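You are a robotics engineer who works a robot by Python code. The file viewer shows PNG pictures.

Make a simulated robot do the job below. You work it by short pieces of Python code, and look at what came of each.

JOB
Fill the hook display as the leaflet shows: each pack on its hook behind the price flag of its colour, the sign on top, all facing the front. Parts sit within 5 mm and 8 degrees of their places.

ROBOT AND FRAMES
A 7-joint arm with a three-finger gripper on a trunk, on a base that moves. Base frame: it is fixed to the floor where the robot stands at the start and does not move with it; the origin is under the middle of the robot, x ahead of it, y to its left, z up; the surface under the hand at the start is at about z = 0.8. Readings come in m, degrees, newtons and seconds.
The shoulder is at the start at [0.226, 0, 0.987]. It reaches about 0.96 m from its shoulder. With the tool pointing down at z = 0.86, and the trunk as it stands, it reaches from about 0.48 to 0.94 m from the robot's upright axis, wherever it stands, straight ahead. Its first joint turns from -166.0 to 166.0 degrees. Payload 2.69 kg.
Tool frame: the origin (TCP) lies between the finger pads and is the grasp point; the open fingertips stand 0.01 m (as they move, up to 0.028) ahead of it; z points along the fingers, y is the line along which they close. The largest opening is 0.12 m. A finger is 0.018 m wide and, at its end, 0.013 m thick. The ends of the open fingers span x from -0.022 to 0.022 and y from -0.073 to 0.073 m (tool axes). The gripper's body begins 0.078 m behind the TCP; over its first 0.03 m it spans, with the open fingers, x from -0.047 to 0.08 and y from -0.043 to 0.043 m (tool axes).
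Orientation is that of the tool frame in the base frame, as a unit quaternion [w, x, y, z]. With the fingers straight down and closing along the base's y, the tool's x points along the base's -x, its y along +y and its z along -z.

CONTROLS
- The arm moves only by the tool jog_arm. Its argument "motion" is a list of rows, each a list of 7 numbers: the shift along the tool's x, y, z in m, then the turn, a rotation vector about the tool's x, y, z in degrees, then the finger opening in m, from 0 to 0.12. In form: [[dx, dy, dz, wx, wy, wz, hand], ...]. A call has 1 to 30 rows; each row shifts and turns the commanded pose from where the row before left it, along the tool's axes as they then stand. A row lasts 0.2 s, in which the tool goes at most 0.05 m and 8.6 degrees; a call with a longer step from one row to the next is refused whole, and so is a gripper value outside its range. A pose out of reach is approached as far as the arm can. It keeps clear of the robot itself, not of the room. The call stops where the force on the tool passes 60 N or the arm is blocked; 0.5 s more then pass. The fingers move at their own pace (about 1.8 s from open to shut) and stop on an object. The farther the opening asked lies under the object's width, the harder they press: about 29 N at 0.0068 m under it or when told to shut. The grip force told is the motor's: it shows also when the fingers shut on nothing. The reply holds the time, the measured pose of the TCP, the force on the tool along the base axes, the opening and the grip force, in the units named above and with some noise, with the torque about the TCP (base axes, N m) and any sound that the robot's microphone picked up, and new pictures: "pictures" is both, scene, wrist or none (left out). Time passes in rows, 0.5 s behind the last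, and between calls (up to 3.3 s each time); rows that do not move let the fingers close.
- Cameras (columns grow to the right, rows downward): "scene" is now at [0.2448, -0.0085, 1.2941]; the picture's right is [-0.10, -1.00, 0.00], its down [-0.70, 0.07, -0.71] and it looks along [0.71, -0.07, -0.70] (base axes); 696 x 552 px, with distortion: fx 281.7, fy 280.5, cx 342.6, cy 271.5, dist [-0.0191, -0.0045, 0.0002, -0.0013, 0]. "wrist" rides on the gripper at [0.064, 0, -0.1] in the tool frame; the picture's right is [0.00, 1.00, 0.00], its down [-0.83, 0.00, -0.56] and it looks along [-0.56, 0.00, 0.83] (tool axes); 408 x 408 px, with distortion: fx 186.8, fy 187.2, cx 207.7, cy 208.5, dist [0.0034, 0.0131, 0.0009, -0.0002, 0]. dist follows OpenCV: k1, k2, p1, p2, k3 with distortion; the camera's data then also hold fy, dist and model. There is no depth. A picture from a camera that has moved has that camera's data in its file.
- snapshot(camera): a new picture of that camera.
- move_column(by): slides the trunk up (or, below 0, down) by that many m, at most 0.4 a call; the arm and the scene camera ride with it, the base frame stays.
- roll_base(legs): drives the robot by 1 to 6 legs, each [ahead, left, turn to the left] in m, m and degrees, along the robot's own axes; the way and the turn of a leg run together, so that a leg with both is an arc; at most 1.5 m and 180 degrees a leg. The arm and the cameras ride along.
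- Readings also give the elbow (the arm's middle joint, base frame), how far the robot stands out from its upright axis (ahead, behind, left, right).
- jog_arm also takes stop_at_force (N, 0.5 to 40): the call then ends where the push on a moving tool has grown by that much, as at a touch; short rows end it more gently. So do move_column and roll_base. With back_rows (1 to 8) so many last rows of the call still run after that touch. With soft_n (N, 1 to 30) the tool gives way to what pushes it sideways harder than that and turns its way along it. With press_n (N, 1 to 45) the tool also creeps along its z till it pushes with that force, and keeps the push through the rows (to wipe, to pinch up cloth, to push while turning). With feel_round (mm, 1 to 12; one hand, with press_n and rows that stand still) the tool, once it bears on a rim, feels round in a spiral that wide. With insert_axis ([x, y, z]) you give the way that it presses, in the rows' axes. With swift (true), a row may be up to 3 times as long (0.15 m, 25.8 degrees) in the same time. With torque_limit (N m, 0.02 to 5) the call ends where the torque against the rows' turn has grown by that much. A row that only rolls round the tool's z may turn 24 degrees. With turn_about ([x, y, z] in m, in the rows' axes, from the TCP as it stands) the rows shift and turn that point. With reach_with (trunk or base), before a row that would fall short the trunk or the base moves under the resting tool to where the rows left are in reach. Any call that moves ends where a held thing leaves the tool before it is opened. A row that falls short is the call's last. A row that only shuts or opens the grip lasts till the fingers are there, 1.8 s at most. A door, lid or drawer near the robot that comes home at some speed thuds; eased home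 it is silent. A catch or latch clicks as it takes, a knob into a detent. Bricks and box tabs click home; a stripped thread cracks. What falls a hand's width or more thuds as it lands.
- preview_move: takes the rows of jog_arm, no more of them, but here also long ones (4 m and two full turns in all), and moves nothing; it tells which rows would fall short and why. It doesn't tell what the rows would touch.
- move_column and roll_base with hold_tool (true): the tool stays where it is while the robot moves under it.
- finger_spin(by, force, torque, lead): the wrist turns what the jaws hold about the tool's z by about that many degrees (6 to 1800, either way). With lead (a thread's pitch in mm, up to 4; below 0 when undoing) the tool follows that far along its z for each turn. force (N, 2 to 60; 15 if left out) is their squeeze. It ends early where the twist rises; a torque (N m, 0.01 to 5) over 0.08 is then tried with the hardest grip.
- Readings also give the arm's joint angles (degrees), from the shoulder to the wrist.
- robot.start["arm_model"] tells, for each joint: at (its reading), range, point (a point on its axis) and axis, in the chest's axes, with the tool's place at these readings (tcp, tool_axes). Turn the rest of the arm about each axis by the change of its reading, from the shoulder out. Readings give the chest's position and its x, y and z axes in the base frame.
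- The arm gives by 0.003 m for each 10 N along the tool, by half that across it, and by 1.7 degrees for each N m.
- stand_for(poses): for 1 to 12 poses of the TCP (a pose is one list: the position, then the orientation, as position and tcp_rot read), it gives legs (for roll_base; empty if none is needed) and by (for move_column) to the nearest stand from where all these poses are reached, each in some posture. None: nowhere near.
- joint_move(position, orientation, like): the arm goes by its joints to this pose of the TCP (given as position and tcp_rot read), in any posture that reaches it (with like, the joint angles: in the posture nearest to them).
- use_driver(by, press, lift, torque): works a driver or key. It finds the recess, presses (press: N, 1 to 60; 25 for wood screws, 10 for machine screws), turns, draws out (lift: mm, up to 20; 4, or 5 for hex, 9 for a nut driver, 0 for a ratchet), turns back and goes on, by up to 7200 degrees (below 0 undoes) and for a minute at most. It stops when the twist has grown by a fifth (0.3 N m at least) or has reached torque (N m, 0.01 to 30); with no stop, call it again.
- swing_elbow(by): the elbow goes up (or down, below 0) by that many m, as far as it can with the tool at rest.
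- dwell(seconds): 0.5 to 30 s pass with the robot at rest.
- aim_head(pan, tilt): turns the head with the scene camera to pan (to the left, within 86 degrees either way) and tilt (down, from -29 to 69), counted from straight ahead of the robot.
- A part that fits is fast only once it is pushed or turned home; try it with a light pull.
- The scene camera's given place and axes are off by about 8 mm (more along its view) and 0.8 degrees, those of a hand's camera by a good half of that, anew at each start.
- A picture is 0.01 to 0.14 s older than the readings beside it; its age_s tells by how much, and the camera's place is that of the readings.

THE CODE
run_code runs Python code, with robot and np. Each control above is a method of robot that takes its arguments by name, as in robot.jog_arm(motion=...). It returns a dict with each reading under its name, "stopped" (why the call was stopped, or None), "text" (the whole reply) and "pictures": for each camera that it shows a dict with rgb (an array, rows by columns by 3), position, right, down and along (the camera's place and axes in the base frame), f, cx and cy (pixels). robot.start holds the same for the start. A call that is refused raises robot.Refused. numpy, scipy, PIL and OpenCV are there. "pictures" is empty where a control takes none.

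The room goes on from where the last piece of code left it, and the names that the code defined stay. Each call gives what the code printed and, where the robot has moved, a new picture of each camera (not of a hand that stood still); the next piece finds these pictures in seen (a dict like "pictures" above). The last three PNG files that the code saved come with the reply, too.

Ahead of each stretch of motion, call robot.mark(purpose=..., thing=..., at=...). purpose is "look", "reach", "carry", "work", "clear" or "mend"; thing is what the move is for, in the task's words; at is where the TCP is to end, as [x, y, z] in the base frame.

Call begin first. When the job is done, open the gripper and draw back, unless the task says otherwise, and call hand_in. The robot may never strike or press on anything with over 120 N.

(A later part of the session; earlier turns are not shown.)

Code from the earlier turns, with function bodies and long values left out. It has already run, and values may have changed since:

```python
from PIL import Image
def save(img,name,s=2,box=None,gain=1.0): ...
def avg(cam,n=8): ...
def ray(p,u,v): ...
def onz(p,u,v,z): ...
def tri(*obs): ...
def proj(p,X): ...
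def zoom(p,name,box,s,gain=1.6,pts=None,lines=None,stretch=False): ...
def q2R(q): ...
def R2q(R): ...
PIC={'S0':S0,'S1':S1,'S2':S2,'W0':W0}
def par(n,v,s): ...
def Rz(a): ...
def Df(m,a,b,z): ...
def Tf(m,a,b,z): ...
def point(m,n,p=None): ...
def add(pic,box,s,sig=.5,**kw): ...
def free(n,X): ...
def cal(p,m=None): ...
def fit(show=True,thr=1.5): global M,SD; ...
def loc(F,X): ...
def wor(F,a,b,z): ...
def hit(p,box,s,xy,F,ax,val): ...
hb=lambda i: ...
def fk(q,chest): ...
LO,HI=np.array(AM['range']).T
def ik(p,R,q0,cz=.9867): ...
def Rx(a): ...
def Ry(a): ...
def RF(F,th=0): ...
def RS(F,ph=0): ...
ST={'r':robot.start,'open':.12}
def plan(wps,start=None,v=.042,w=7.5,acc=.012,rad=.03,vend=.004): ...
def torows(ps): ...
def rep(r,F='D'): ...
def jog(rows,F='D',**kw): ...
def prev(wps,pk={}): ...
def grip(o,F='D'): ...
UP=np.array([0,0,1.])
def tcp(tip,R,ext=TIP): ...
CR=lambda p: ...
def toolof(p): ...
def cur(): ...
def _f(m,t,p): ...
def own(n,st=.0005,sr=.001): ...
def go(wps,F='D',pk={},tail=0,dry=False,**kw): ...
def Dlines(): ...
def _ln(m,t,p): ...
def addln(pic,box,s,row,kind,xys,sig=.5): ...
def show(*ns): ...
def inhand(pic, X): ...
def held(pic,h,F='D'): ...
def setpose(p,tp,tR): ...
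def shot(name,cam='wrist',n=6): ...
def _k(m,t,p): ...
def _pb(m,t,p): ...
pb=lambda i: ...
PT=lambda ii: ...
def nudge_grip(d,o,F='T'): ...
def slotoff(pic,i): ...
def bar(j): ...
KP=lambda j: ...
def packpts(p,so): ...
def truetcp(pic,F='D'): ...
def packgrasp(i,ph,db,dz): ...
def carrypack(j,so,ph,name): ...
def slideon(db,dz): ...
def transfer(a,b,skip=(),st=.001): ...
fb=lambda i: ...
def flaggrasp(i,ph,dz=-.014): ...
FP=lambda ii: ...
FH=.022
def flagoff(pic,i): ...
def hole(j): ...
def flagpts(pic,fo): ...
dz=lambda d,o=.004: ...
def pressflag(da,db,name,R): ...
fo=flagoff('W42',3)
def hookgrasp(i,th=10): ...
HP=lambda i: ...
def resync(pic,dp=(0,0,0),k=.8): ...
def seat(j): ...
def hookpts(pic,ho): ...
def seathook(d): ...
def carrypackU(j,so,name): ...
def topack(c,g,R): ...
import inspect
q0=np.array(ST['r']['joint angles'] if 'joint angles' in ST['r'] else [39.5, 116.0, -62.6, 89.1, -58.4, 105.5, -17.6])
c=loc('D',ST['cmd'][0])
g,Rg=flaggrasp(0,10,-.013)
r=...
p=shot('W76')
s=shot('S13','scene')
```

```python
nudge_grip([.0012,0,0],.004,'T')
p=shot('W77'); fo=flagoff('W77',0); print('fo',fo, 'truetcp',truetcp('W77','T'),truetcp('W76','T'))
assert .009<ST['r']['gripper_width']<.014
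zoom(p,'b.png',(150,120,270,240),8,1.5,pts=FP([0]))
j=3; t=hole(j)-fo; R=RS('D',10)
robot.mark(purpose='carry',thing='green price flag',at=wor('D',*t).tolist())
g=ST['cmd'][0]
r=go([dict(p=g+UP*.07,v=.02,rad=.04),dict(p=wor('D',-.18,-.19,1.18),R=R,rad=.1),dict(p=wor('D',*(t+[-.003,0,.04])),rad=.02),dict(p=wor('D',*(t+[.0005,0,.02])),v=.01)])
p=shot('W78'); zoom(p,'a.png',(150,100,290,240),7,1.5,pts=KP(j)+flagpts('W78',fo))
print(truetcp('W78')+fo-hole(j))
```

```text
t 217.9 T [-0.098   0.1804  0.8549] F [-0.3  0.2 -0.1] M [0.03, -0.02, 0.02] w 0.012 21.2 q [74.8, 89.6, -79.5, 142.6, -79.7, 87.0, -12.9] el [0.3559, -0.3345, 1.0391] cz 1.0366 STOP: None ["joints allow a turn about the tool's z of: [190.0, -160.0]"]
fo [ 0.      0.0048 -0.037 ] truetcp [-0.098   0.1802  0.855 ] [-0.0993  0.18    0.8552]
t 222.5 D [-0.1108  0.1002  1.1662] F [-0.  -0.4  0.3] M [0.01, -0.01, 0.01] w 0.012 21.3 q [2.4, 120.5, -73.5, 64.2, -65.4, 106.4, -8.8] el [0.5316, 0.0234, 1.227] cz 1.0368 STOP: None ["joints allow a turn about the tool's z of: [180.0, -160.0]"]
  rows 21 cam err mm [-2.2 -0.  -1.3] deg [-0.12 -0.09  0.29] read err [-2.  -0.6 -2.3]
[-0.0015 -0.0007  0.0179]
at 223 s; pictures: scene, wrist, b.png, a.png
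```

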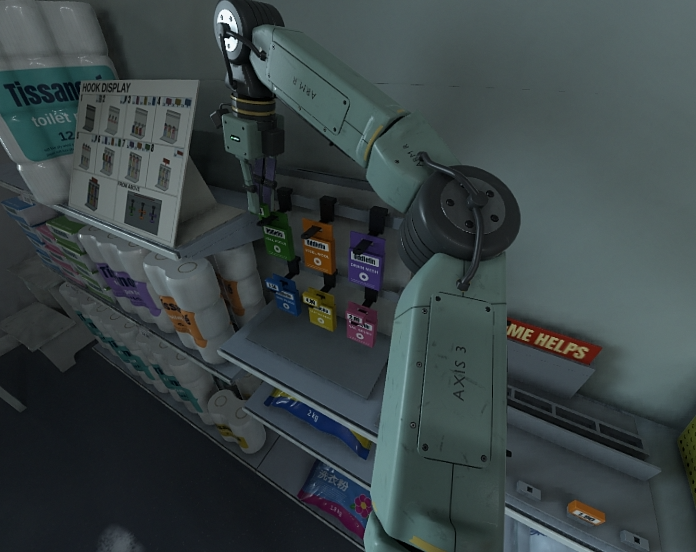

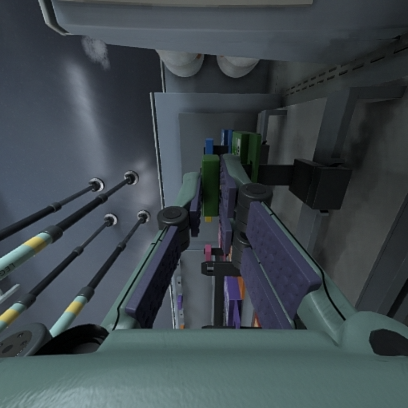

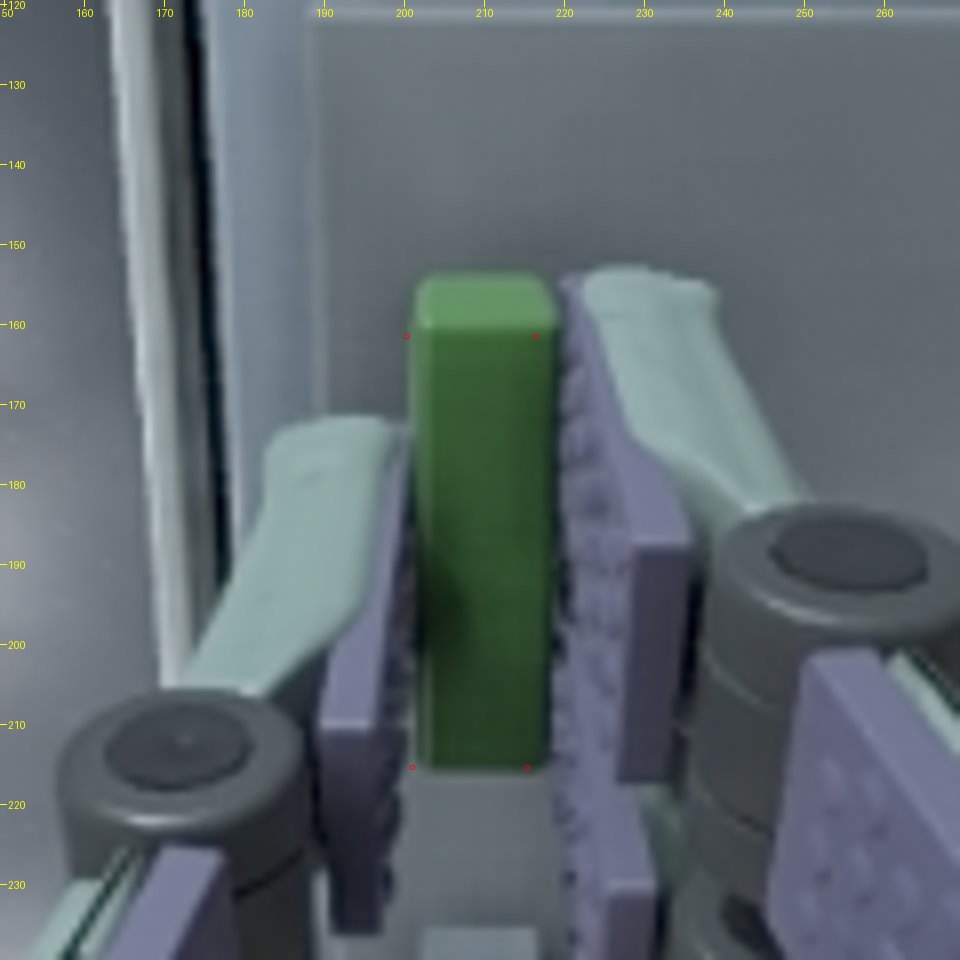

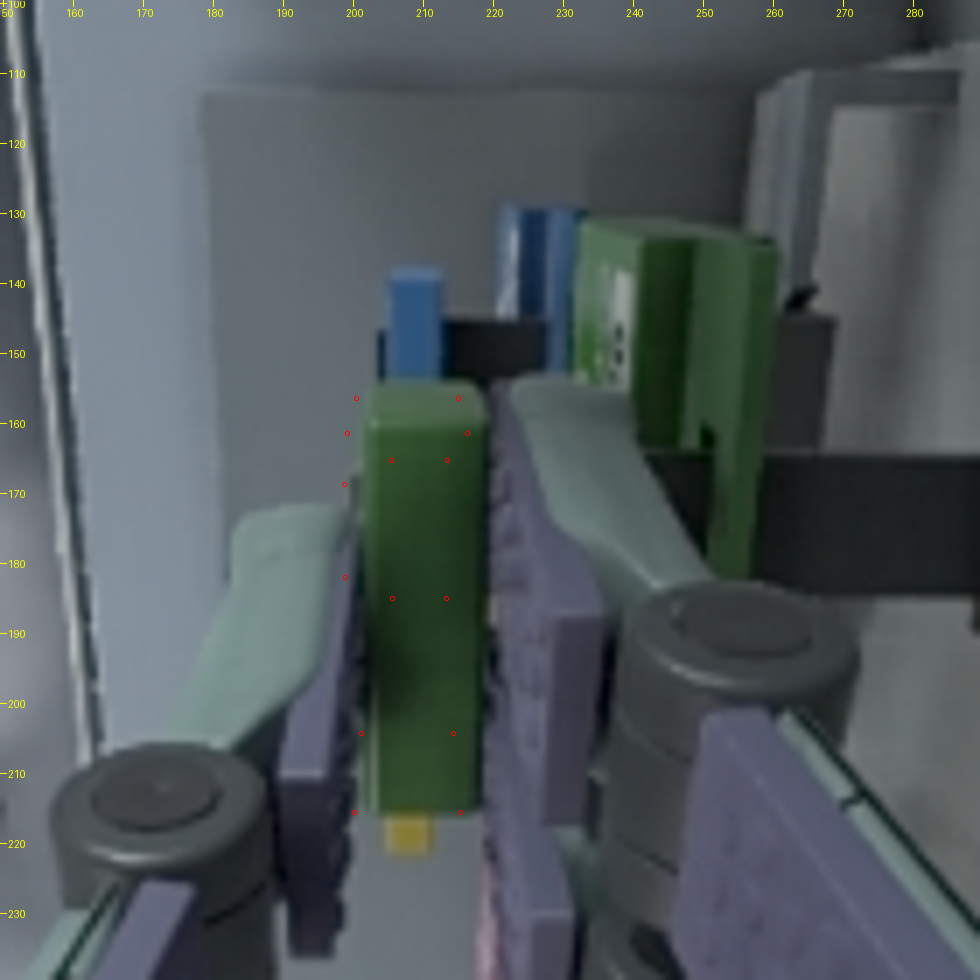

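```python
p=PIC['W78']
zoom(cal(p),'a.png',(180,130,320,290),7,2.0,pts=KP(3)+KP(4)+flagpts('W78',fo))
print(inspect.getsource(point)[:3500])
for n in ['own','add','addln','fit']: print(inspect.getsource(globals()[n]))
```

```text
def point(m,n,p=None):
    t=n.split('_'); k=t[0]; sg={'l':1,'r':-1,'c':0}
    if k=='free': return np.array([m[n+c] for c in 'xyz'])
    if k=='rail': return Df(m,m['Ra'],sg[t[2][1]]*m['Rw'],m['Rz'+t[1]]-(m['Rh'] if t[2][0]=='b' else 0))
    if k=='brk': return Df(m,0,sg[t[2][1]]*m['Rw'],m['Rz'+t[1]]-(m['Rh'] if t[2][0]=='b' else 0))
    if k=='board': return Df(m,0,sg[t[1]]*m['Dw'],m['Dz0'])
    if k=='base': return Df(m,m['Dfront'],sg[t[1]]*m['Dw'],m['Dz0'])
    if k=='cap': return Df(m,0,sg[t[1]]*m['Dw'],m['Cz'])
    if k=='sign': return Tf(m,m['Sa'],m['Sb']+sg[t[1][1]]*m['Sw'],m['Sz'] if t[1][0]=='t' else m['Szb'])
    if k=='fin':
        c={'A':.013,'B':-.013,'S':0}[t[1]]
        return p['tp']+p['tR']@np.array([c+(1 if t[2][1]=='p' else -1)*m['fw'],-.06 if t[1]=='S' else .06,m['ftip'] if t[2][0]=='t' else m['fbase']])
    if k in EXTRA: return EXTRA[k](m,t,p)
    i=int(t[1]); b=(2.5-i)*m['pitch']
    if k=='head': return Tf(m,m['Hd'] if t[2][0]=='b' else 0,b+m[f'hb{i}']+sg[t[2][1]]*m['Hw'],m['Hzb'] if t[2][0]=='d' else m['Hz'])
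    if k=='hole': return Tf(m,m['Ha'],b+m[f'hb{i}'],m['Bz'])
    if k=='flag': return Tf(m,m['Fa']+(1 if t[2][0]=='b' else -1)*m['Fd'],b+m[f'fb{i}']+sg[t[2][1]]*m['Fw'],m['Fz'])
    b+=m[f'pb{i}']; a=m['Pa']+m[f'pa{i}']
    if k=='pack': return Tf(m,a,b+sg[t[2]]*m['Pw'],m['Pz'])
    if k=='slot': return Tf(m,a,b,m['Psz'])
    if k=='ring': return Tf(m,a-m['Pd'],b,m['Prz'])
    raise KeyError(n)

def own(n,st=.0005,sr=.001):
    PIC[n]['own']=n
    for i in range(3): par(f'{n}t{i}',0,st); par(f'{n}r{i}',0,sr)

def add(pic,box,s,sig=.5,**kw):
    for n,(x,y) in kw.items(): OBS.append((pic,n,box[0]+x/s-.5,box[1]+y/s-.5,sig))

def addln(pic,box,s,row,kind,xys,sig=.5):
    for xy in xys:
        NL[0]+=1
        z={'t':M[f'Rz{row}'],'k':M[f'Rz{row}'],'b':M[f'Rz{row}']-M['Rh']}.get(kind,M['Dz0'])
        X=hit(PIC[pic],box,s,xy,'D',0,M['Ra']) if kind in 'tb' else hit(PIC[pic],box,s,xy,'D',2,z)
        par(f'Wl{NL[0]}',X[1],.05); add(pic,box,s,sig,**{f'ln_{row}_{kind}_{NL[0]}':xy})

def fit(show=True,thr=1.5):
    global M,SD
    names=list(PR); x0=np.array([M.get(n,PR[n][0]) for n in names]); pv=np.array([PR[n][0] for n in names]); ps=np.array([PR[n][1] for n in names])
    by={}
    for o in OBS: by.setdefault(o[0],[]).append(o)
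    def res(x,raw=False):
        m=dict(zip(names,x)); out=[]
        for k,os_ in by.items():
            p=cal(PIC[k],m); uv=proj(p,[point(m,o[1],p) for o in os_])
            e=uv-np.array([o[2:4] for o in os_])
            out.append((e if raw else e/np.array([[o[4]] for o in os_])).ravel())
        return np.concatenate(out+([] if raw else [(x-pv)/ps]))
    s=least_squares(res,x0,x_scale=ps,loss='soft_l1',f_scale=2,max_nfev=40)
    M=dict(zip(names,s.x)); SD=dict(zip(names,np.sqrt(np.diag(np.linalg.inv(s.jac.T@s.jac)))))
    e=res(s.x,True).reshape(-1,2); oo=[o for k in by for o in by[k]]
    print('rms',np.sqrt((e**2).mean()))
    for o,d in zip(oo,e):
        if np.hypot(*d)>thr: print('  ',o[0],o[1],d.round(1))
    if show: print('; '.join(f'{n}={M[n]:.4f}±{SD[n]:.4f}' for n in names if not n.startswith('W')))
at 223 s; pictures: a.png
```

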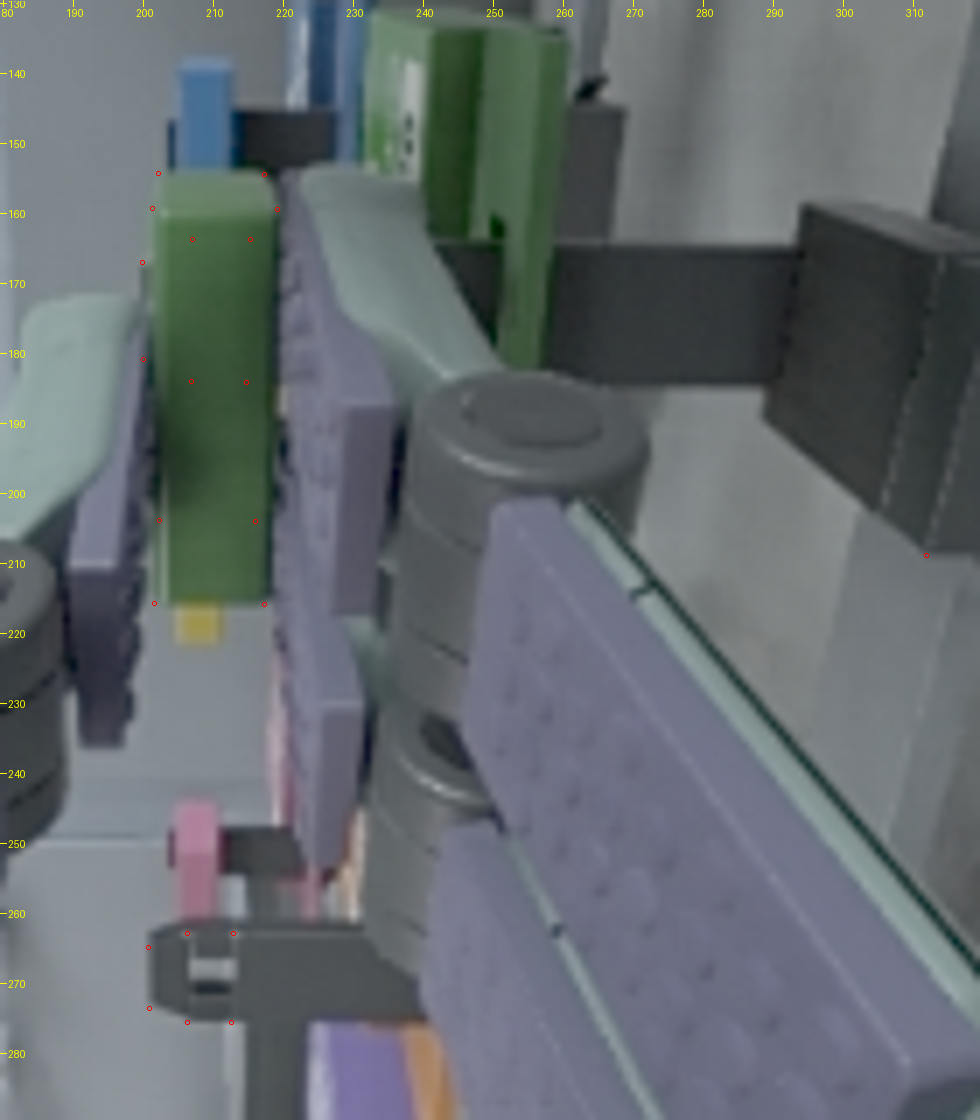

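```python
r=pressflag(.0011,.0002,'green price flag',R)
print(r['text'])
p=shot('W79'); zoom(cal(p),'a.png',(180,130,320,290),7,2.0,pts=KP(3)+KP(4)+flagpts('W79',fo))
print(truetcp('W79')+fo-hole(j))
```

```text
t 225.6 D [-0.1092  0.1017  1.149 ] F [-0.7 -0.4  2. ] M [0.01, -0.11, -0.04] w 0.012 21.3 q [3.5, 119.1, -73.9, 67.1, -65.9, 104.6, -8.0] el [0.5363, 0.0147, 1.2201] cz 1.0368 STOP: stopped in row 13: the force on the tool changed by as much as was asked; the commanded pose now lies on the row's line, as far along as the tool got ['mean force: [-0.78, -0.25, 3.14]', "joints allow a turn about the tool's z of: [180.0, -160.0]", 'heard: snap', "stopped in row 13: the force on the tool changed by as much as was asked; the commanded pose now lies on the row's line, as far along as the tool got"]
  rows 13 cam err mm [-1.3  2.2  1.3] deg [-0.08 -0.27  0.26] read err [-1.4  0.7  1.5]
t: 225.6
position: [0.6707, 0.3532, 1.149]
tcp_rot: [-0.055, 0.756, 0.648, 0.067]
wrist_force: [-0.8, -0.3, 2.0]
mean force: [-0.78, -0.25, 3.14]
moment: [0.01, -0.11, -0.04]
gripper_width: 0.012
finger_force: 21.3
joint angles: [3.5, 119.1, -73.9, 67.1, -65.9, 104.6, -8.0]
elbow: [0.5363, 0.0147, 1.2201]
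joints allow a turn about the tool's z of: [180.0, -160.0]
trunk travel left (down, up): [-0.613, 0.0]
robot x, y, heading: [-0.0015, 0.0011, 0.0]
stands out: [0.713, 0.306, 0.419, 0.306]
chest position: [0.1257, 0.0002, 1.0368]
chest axes: [[1.0, 0.0, 0.0002], [0.0, 1.0, 0.0001], [-0.0002, -0.0001, 1.0]]
head pan, tilt: [20.1, 36.0]
heard: snap
stopped in row 13: the force on the tool changed by as much as was asked; the commanded pose now lies on the row's line, as far along as the tool got
[0.0002 0.0011 0.0004]
at 226 s; pictures: scene, wrist, a.png
```

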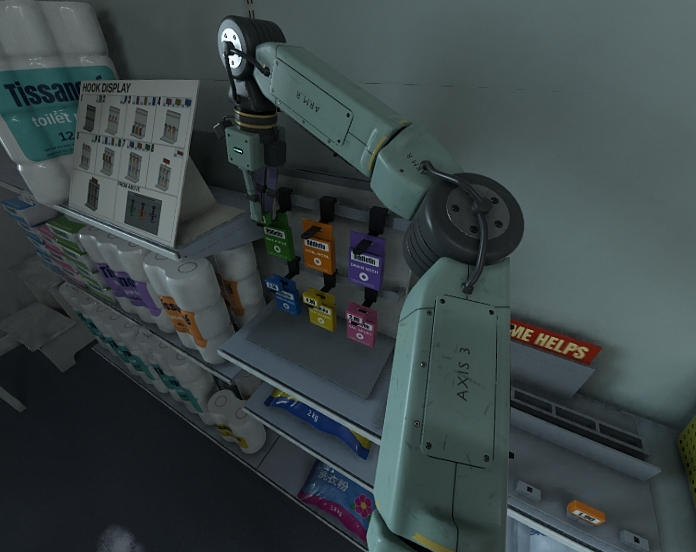

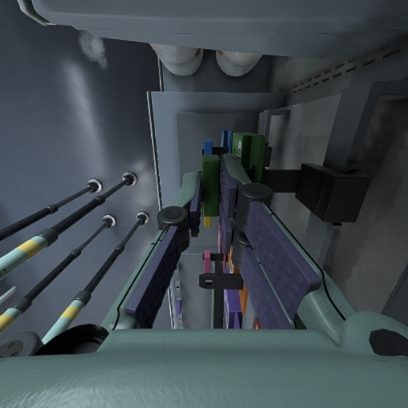

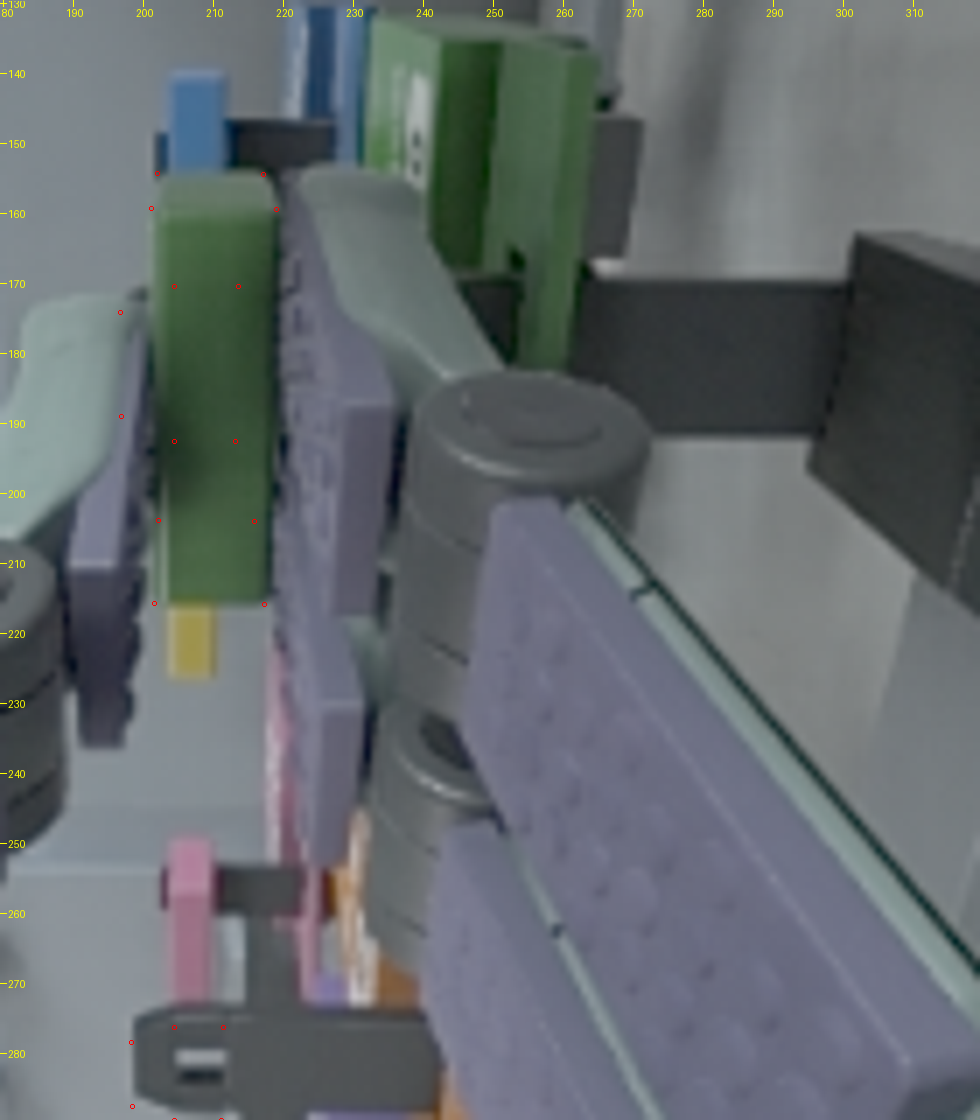

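```python
r=jog([dz(.0013)]*2+[dz(0)]*3)
import re
mf=lambda r:np.array(eval(re.search(r'mean force: (\[.*?\])',r['text']).group(1)))
print(mf(r), r['position'])
```

```text
t 226.6 D [-0.1092  0.1008  1.1522] F [-0.8 -0.6  0.3] M [0.0, -0.06, -0.02] w 0.012 21.1 q [3.4, 119.3, -73.8, 66.7, -65.8, 104.8, -8.1] el [0.5341, 0.0147, 1.2224] cz 1.0368 STOP: None ['mean force: [-0.55, 0.42, 0.59]', "joints allow a turn about the tool's z of: [180.0, -160.0]"]
[-0.55  0.42  0.59] [0.6705, 0.3524, 1.1522]
at 227 s; pictures: scene, wrist
```

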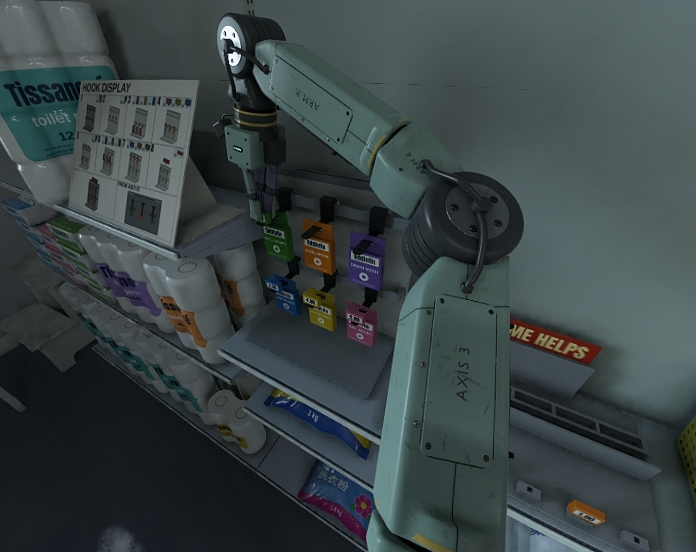

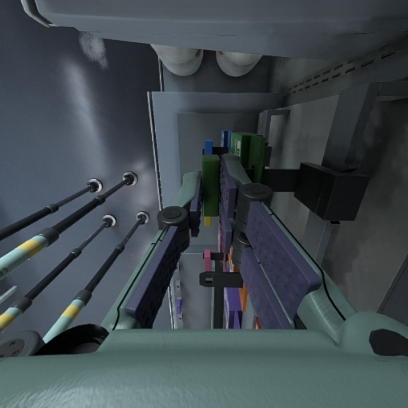

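```python
p=shot('W80')
A=zoom(PIC['W79'],'x.png',(180,140,380,300),5,2.2); B=zoom(p,'x.png',(180,140,380,300),5,2.2)
im=Image.new('RGB',(1000,1600)); im.paste(A,(0,0)); im.paste(B,(0,800)); im.save('a.png')
import os; os.remove('x.png')
def edge(p,u0,u1,v0,v1):
    g=p['rgb'][v0:v1,u0:u1].mean((1,2)); d=np.abs(np.diff(g)); k=d.argmax(); s=slice(max(k-2,0),k+3); return v0+.5+(d[s]*np.arange(len(d))[s]).sum()/d[s].sum()
for n in ('W79','W80'):
    print(n,[round(edge(PIC[n],*b),2) for b in [(275,290,163,176),(275,290,186,198),(243,249,163,176),(214,222,266,280),(204,212,283,295)]])
for n in ('W79','W80'):
    print(n,proj(cal(PIC[n]),[wor('D',*(hole(3)+[.05,.009,0])),wor('D',*(hole(3)+[.05,-.009,0])),wor('D',*(hole(3)+[.025,.009,0])),wor('D',*(hole(4)+[.01,.009,0])),wor('D',*(hole(4)+[.0,-.009,0]))]).round(2).tolist())
```

```text
W79 [np.float64(169.29), np.float64(192.17), np.float64(168.22), np.float64(273.13), np.float64(288.38)]
W80 [np.float64(168.61), np.float64(191.39), np.float64(167.91), np.float64(272.41), np.float64(286.44)]
W79 [[274.41, 170.67], [270.99, 193.01], [241.77, 170.47], [218.03, 276.18], [207.78, 289.69]]
W80 [[273.61, 168.7], [270.28, 190.79], [241.51, 168.5], [218.11, 273.29], [207.98, 286.74]]
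at 227 s; pictures: a.png
```

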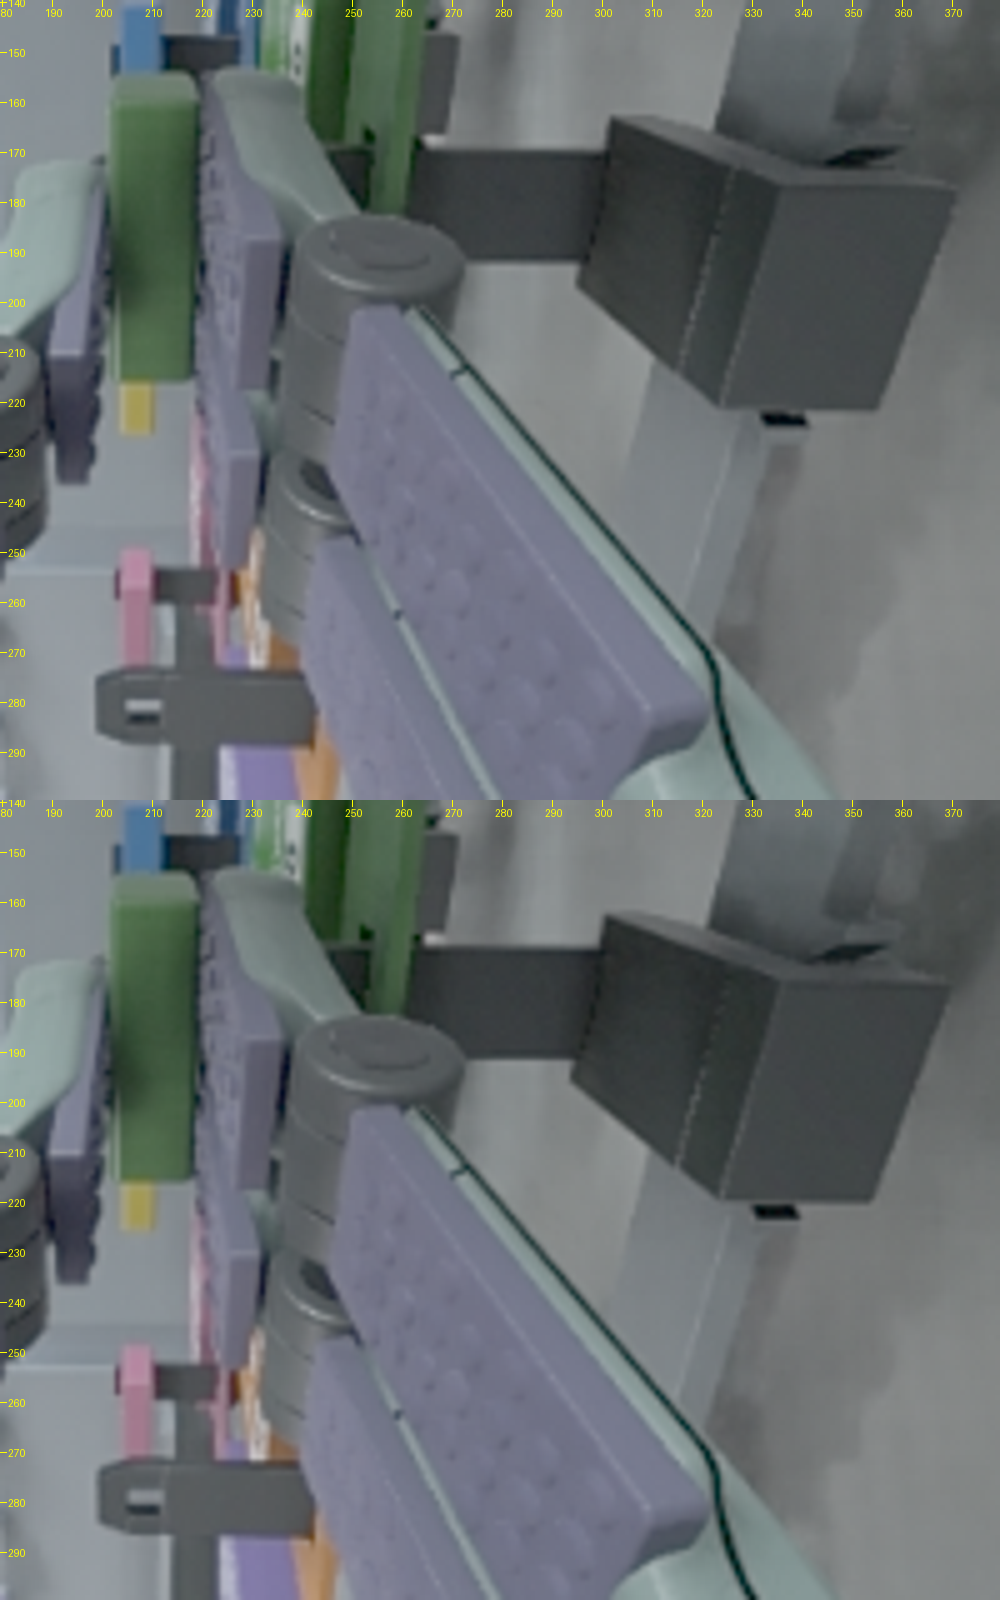

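```python
c=loc('D',ST['cmd'][0])
robot.mark(purpose='clear',thing='green price flag',at=wor('D',c[0],c[1],c[2]+.027).tolist())
jog([dz(-.001),dz(-.0008),dz(0),dz(0,.024)])
ST['cmd']=(ST['cmd'][0]+UP*.0008,R)
shot('W81'); resync('W81')
g,Rg=flaggrasp(4,10,-.013)
robot.mark(purpose='reach',thing='orange price flag',at=g.tolist())
wps=[dict(p=wor('D',c[0]-.001,c[1],c[2]+.03),v=.012,rad=.008,R=R),dict(p=wor('D',-.18,-.02,1.185),rad=.05,o=.027),dict(p=wor('D',-.2,-.27,1.14),rad=.1),dict(p=g+UP*.075,R=Rg,rad=.05,o=.027),dict(p=g,v=.015)]
r=go(wps,'T')
p=shot('W82'); zoom(cal(p),'a.png',(150,120,270,240),8,1.5,pts=FP([4]))
s=shot('S14','scene'); zoom(s,'b.png',(240,160,440,360),5,1.8)
```

```text
t 227.7 D [-0.1087  0.1013  1.1505] F [ 0.3 -0.3 -0.6] M [0.01, 0.01, 0.0] w 0.0243 0.0 q [3.2, 119.2, -74.0, 66.6, -65.8, 104.9, -8.2] el [0.5381, 0.0183, 1.2164] cz 1.0368 STOP: None ['mean force: [0.08, -0.23, 0.97]', "joints allow a turn about the tool's z of: [180.0, -160.0]"]
resync deg [ 0.05 -0.33 -0.07] [-0.05 -0.23 -0.12]
t 233.6 T [-0.1012 -0.1141  0.8545] F [ 0.1 -0.5 -0.1] M [0.01, 0.0, 0.01] w 0.0271 0.1 q [113.4, 89.0, -81.1, 124.2, -76.0, 94.4, -69.2] el [0.116, -0.3415, 1.0347] cz 1.0347 STOP: None ["joints allow a turn about the tool's z of: [170.0, -100.0]"]
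  rows 27 cam err mm [-3.8  3.9 -1.9] deg [0.26 0.03 0.27] read err [-4.1  1.8 -0.8]
at 234 s; pictures: scene, wrist, a.png, b.png
```

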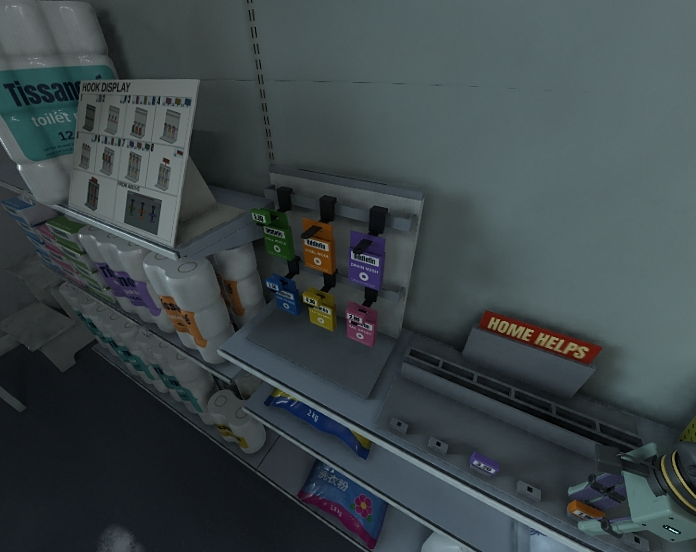

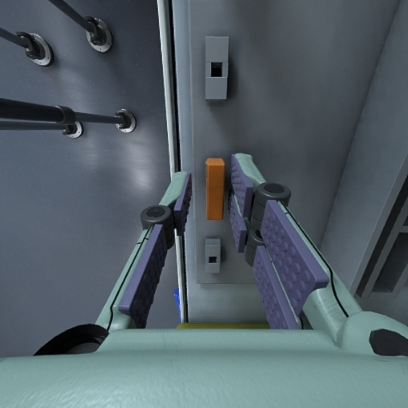

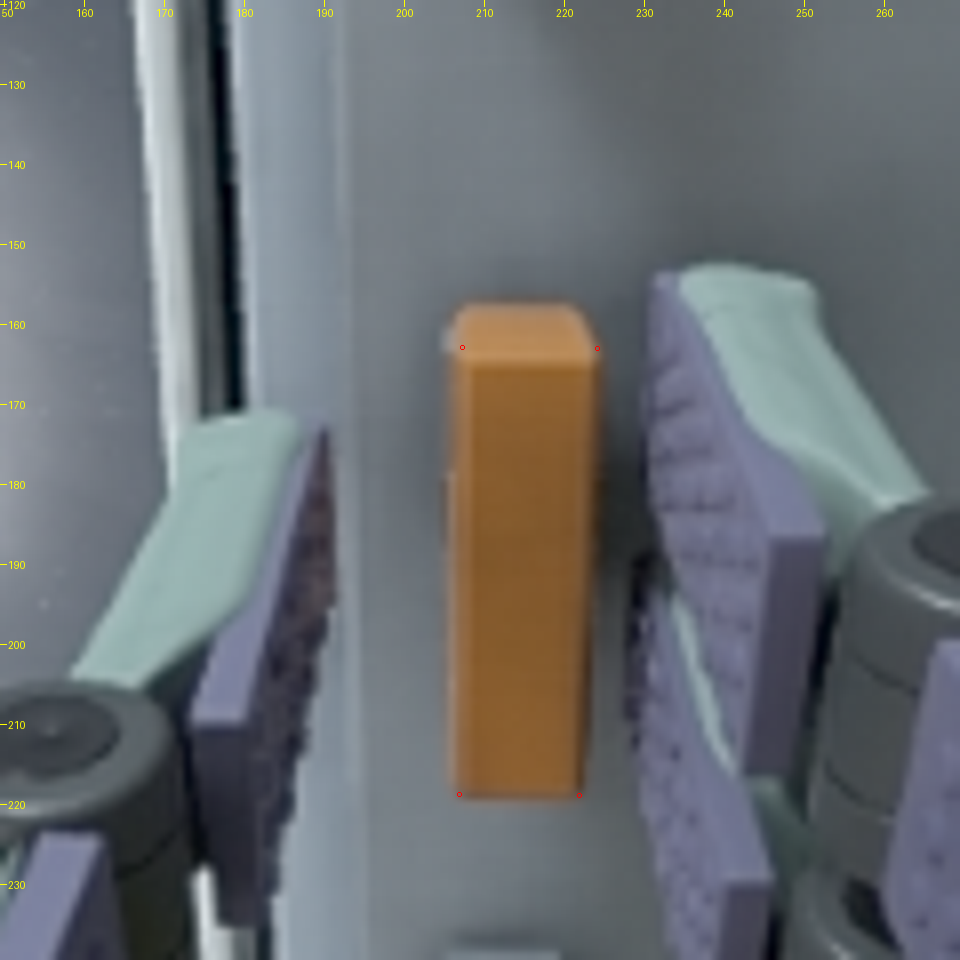

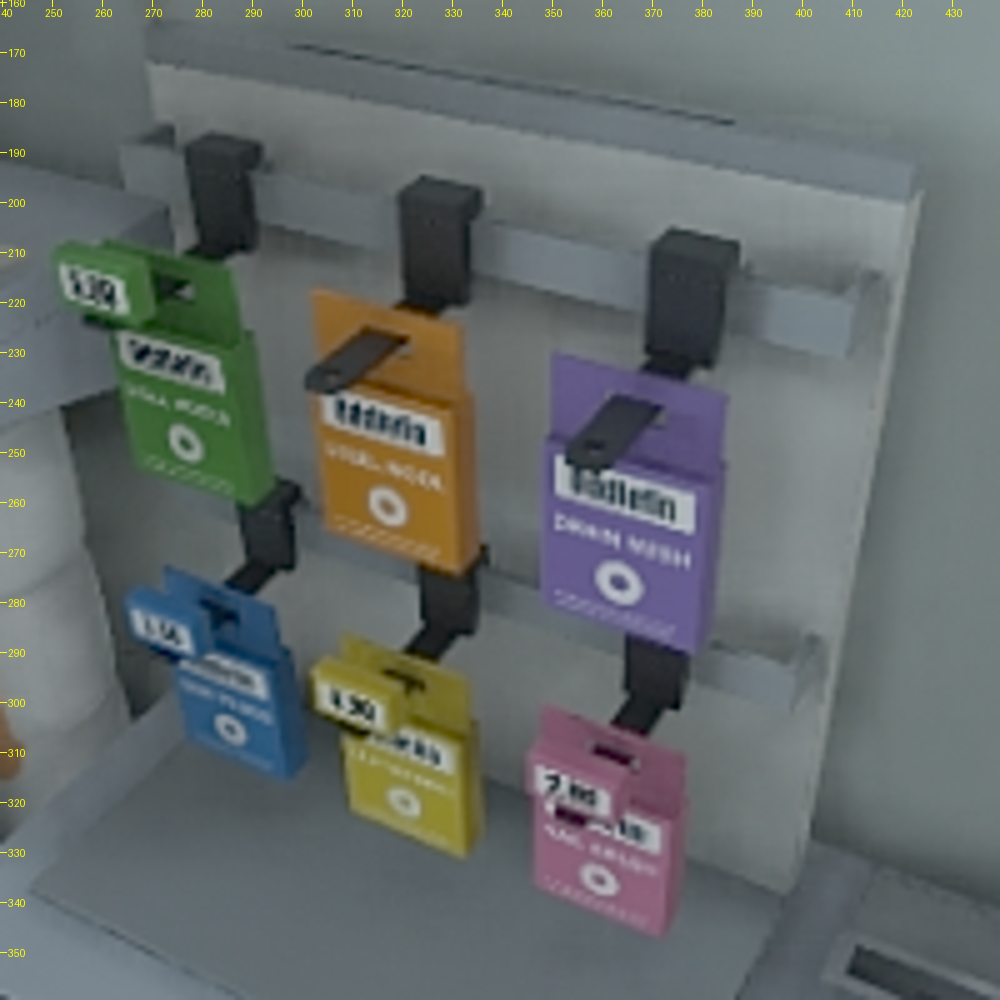

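```python
nudge_grip([.0027,-.0012,.0003],.004,'T')
p=shot('W83'); fo=flagoff('W83',4); print('fo',fo, 'truetcp',truetcp('W83','T'),truetcp('W82','T'))
assert .009<ST['r']['gripper_width']<.014
zoom(cal(p),'b.png',(150,120,270,240),8,1.5,pts=FP([4]))
j=4; t=hole(j)-fo; R=RS('D',10)
robot.mark(purpose='carry',thing='orange price flag',at=wor('D',*t).tolist())
g=ST['cmd'][0]
r=go([dict(p=g+UP*.07,v=.02,rad=.04),dict(p=wor('D',-.19,-.22,1.18),R=R,rad=.1),dict(p=wor('D',*(t+[-.003,0,.04])),rad=.02),dict(p=wor('D',*(t+[.002,0,.02])),v=.01)])
p=shot('W84'); zoom(cal(p),'a.png',(180,130,360,290),6,2.0,pts=KP(4)+KP(5)+flagpts('W84',fo))
print(truetcp('W84')+fo-hole(j))
```

```text
t 235.1 T [-0.0977 -0.1149  0.8539] F [ 0.   0.  -0.4] M [0.0, -0.01, -0.01] w 0.012 19.1 q [112.9, 89.0, -81.3, 123.4, -76.3, 94.3, -69.5] el [0.1191, -0.3446, 1.0364] cz 1.0347 STOP: None ["joints allow a turn about the tool's z of: [170.0, -100.0]"]
fo [ 0.      0.004  -0.0357] truetcp [-0.0978 -0.1149  0.8537] [-0.1011 -0.1137  0.8541]
t 240.1 D [-0.1082 -0.0028  1.1691] F [-0.7 -0.2 -0.6] M [0.0, 0.02, 0.05] w 0.012 18.7 q [21.2, 119.1, -64.8, 80.3, -60.6, 106.5, -8.2] el [0.5233, -0.0827, 1.2247] cz 1.0347 STOP: None ["joints allow a turn about the tool's z of: [180.0, -160.0]"]
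  rows 23 cam err mm [-1.4  1.1  1.1] deg [ 0.22 -0.02  0.33] read err [-0.8  0.5  1.9]
[0.001  0.0004 0.0216]
at 240 s; pictures: scene, wrist, b.png, a.png
```

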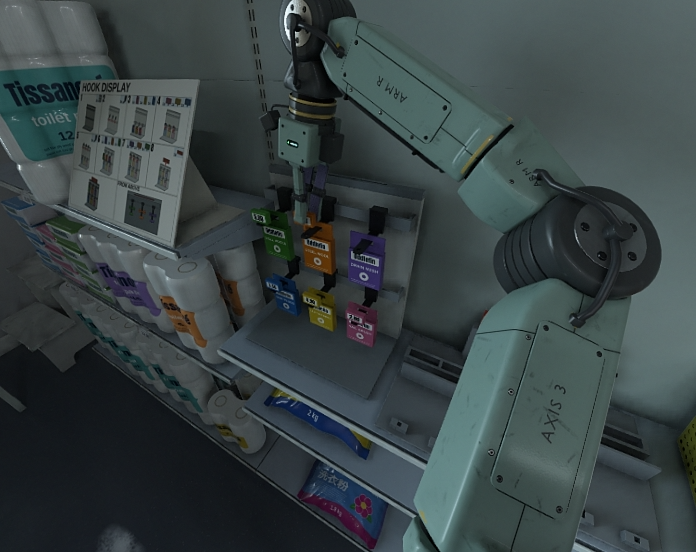

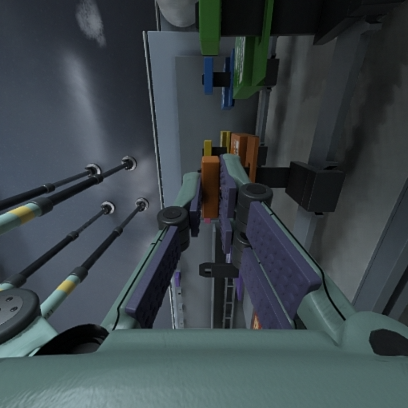

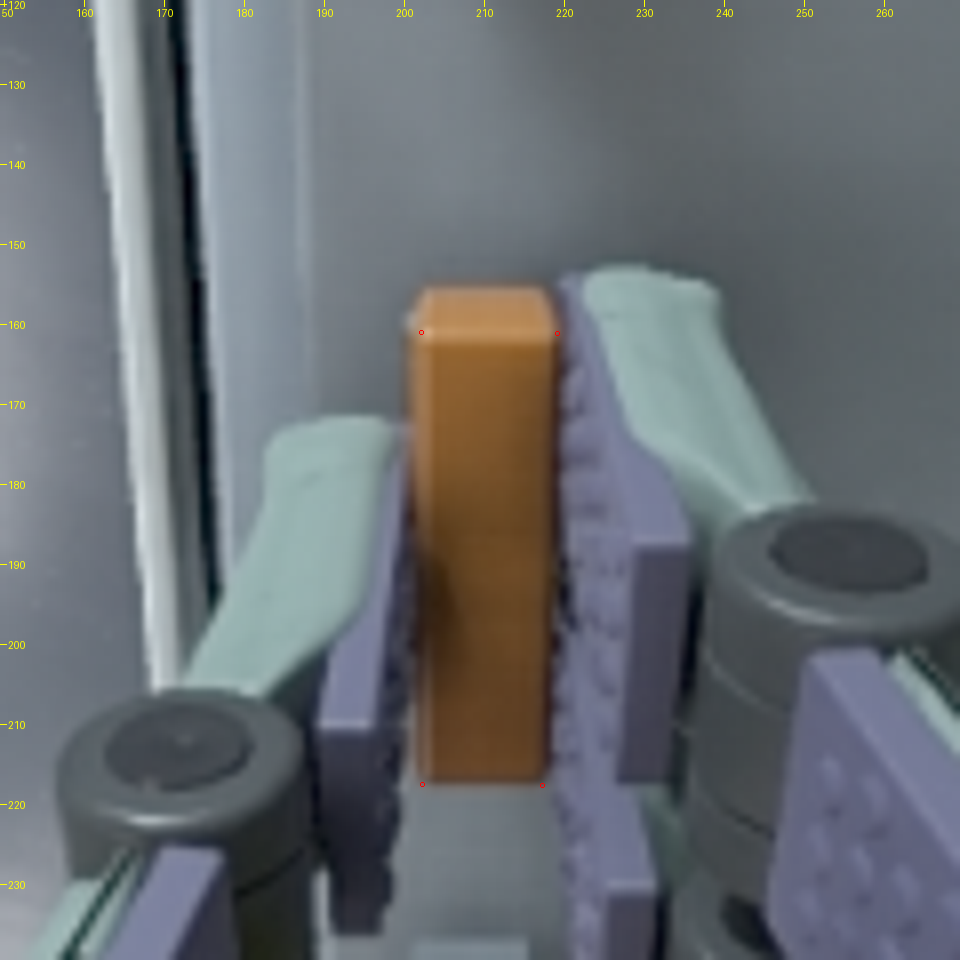

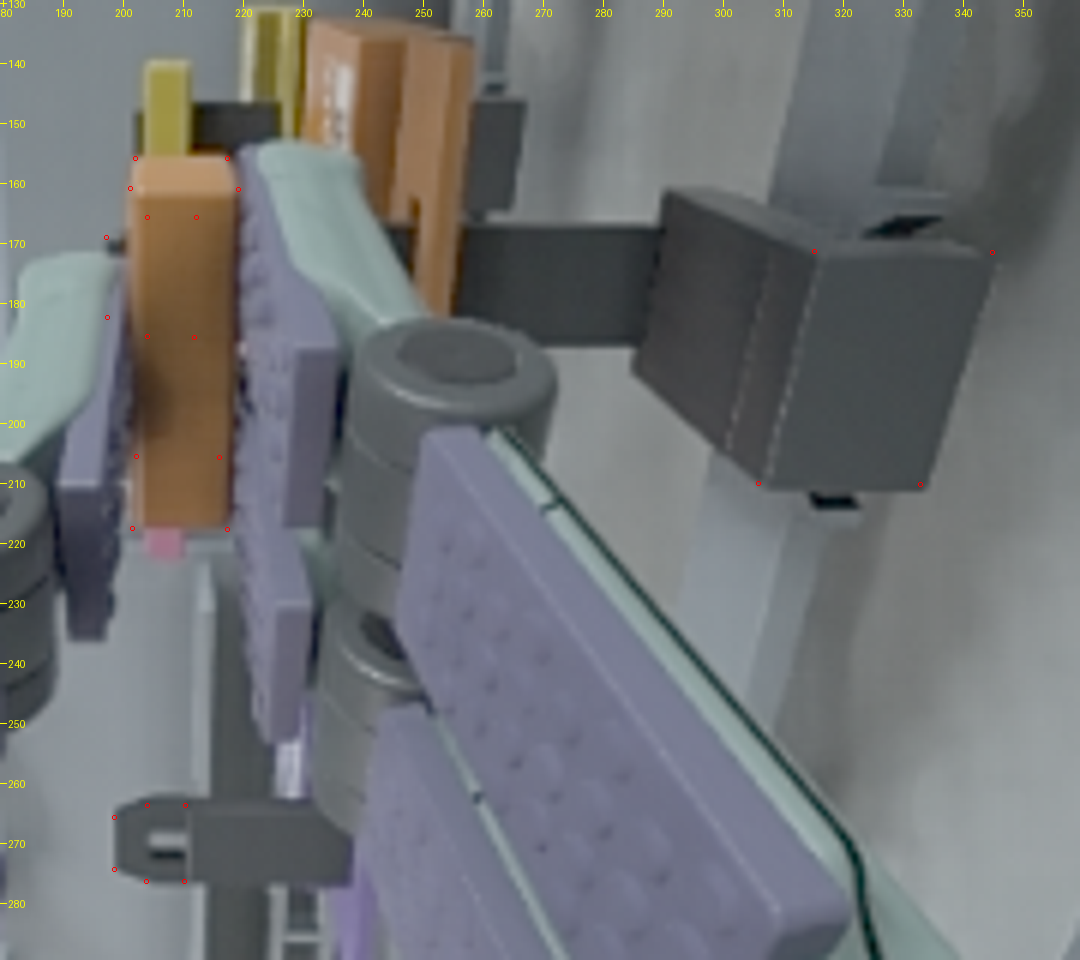

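```python
t=t-[0,0,.001]
r=pressflag(-.0005,-.0012,'orange price flag',R)
print('snap' in r['text'])
p=shot('W85'); zoom(cal(p),'a.png',(180,130,380,300),5,2.0,pts=KP(4)+KP(5)+flagpts('W85',fo))
print(truetcp('W85')+fo-hole(j))
```

```text
t 243.3 D [-0.1099 -0.0031  1.1476] F [-1.4 -0.3  2.3] M [-0.01, -0.06, 0.02] w 0.012 19.2 q [22.6, 117.5, -65.2, 84.2, -61.5, 104.4, -7.1] el [0.5255, -0.0906, 1.2132] cz 1.0347 STOP: stopped in row 14: the force on the tool changed by as much as was asked; the commanded pose now lies on the row's line, as far along as the tool got ['mean force: [-0.65, 0.26, 2.72]', "joints allow a turn about the tool's z of: [180.0, -170.0]", 'heard: snap', "stopped in row 14: the force on the tool changed by as much as was asked; the commanded pose now lies on the row's line, as far along as the tool got"]
  rows 14 cam err mm [-2.2  1.6  0.7] deg [ 0.29 -0.57  0.21] read err [-2.   1.5  2.4]
True
[-0.0006  0.     -0.0002]
at 243 s; pictures: scene, wrist, a.png
```

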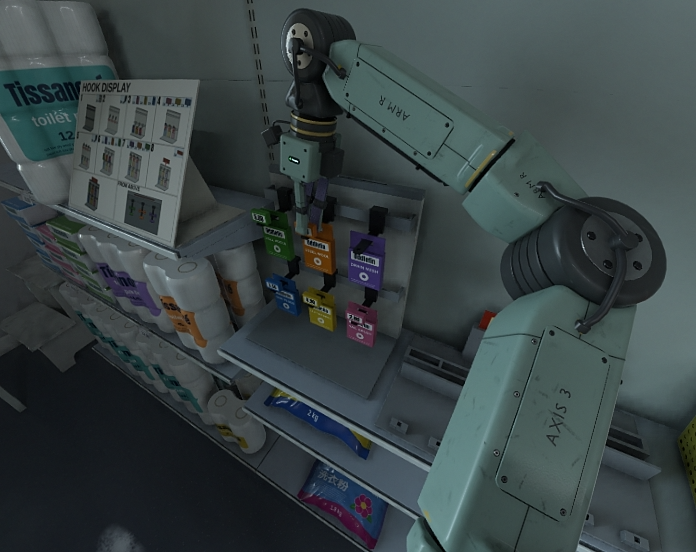

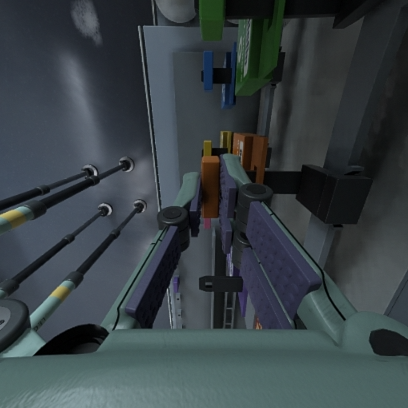

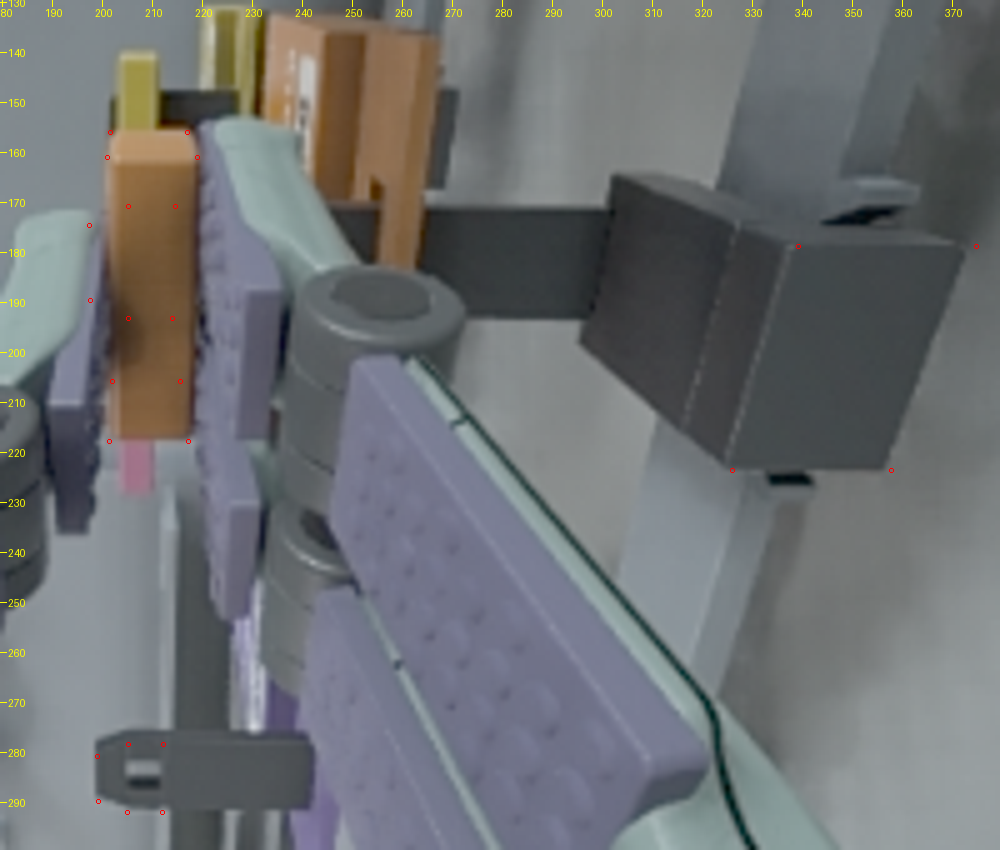

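```python
r=jog([dz(.0014)]*2+[dz(0)]*3)
print(mf(r), r['position'])
p=shot('W86')
for n in ('W85','W86'):
    print(n,[round(float(edge(PIC[n],*b)),2) for b in [(275,290,163,176),(275,290,186,198),(245,251,164,176),(226,236,268,281),(199,204,283,296)]])
A=zoom(PIC['W85'],'a.png',(180,140,380,300),4,2.2); B=zoom(p,'a.png',(180,140,380,300),4,2.2)
im=Image.new('RGB',(1600,640)); im.paste(A,(0,0)); im.paste(B,(800,0)); im.save('a.png')
```

```text
t 244.4 D [-0.1088 -0.0027  1.1499] F [-3.9  0.9  0.2] M [0.02, 0.05, -0.01] w 0.012 19.5 q [22.5, 117.5, -65.2, 83.8, -61.3, 104.6, -7.3] el [0.5278, -0.0878, 1.2159] cz 1.0348 STOP: None ['mean force: [-3.56, 0.53, 0.07]', "joints allow a turn about the tool's z of: [180.0, -170.0]"]
[-3.56  0.53  0.07] [0.655, 0.25, 1.1499]
W85 [170.73, 193.46, 173.13, 275.84, 289.65]
W86 [170.54, 193.26, 170.7, 274.65, 288.56]
at 244 s; pictures: scene, wrist, a.png
```

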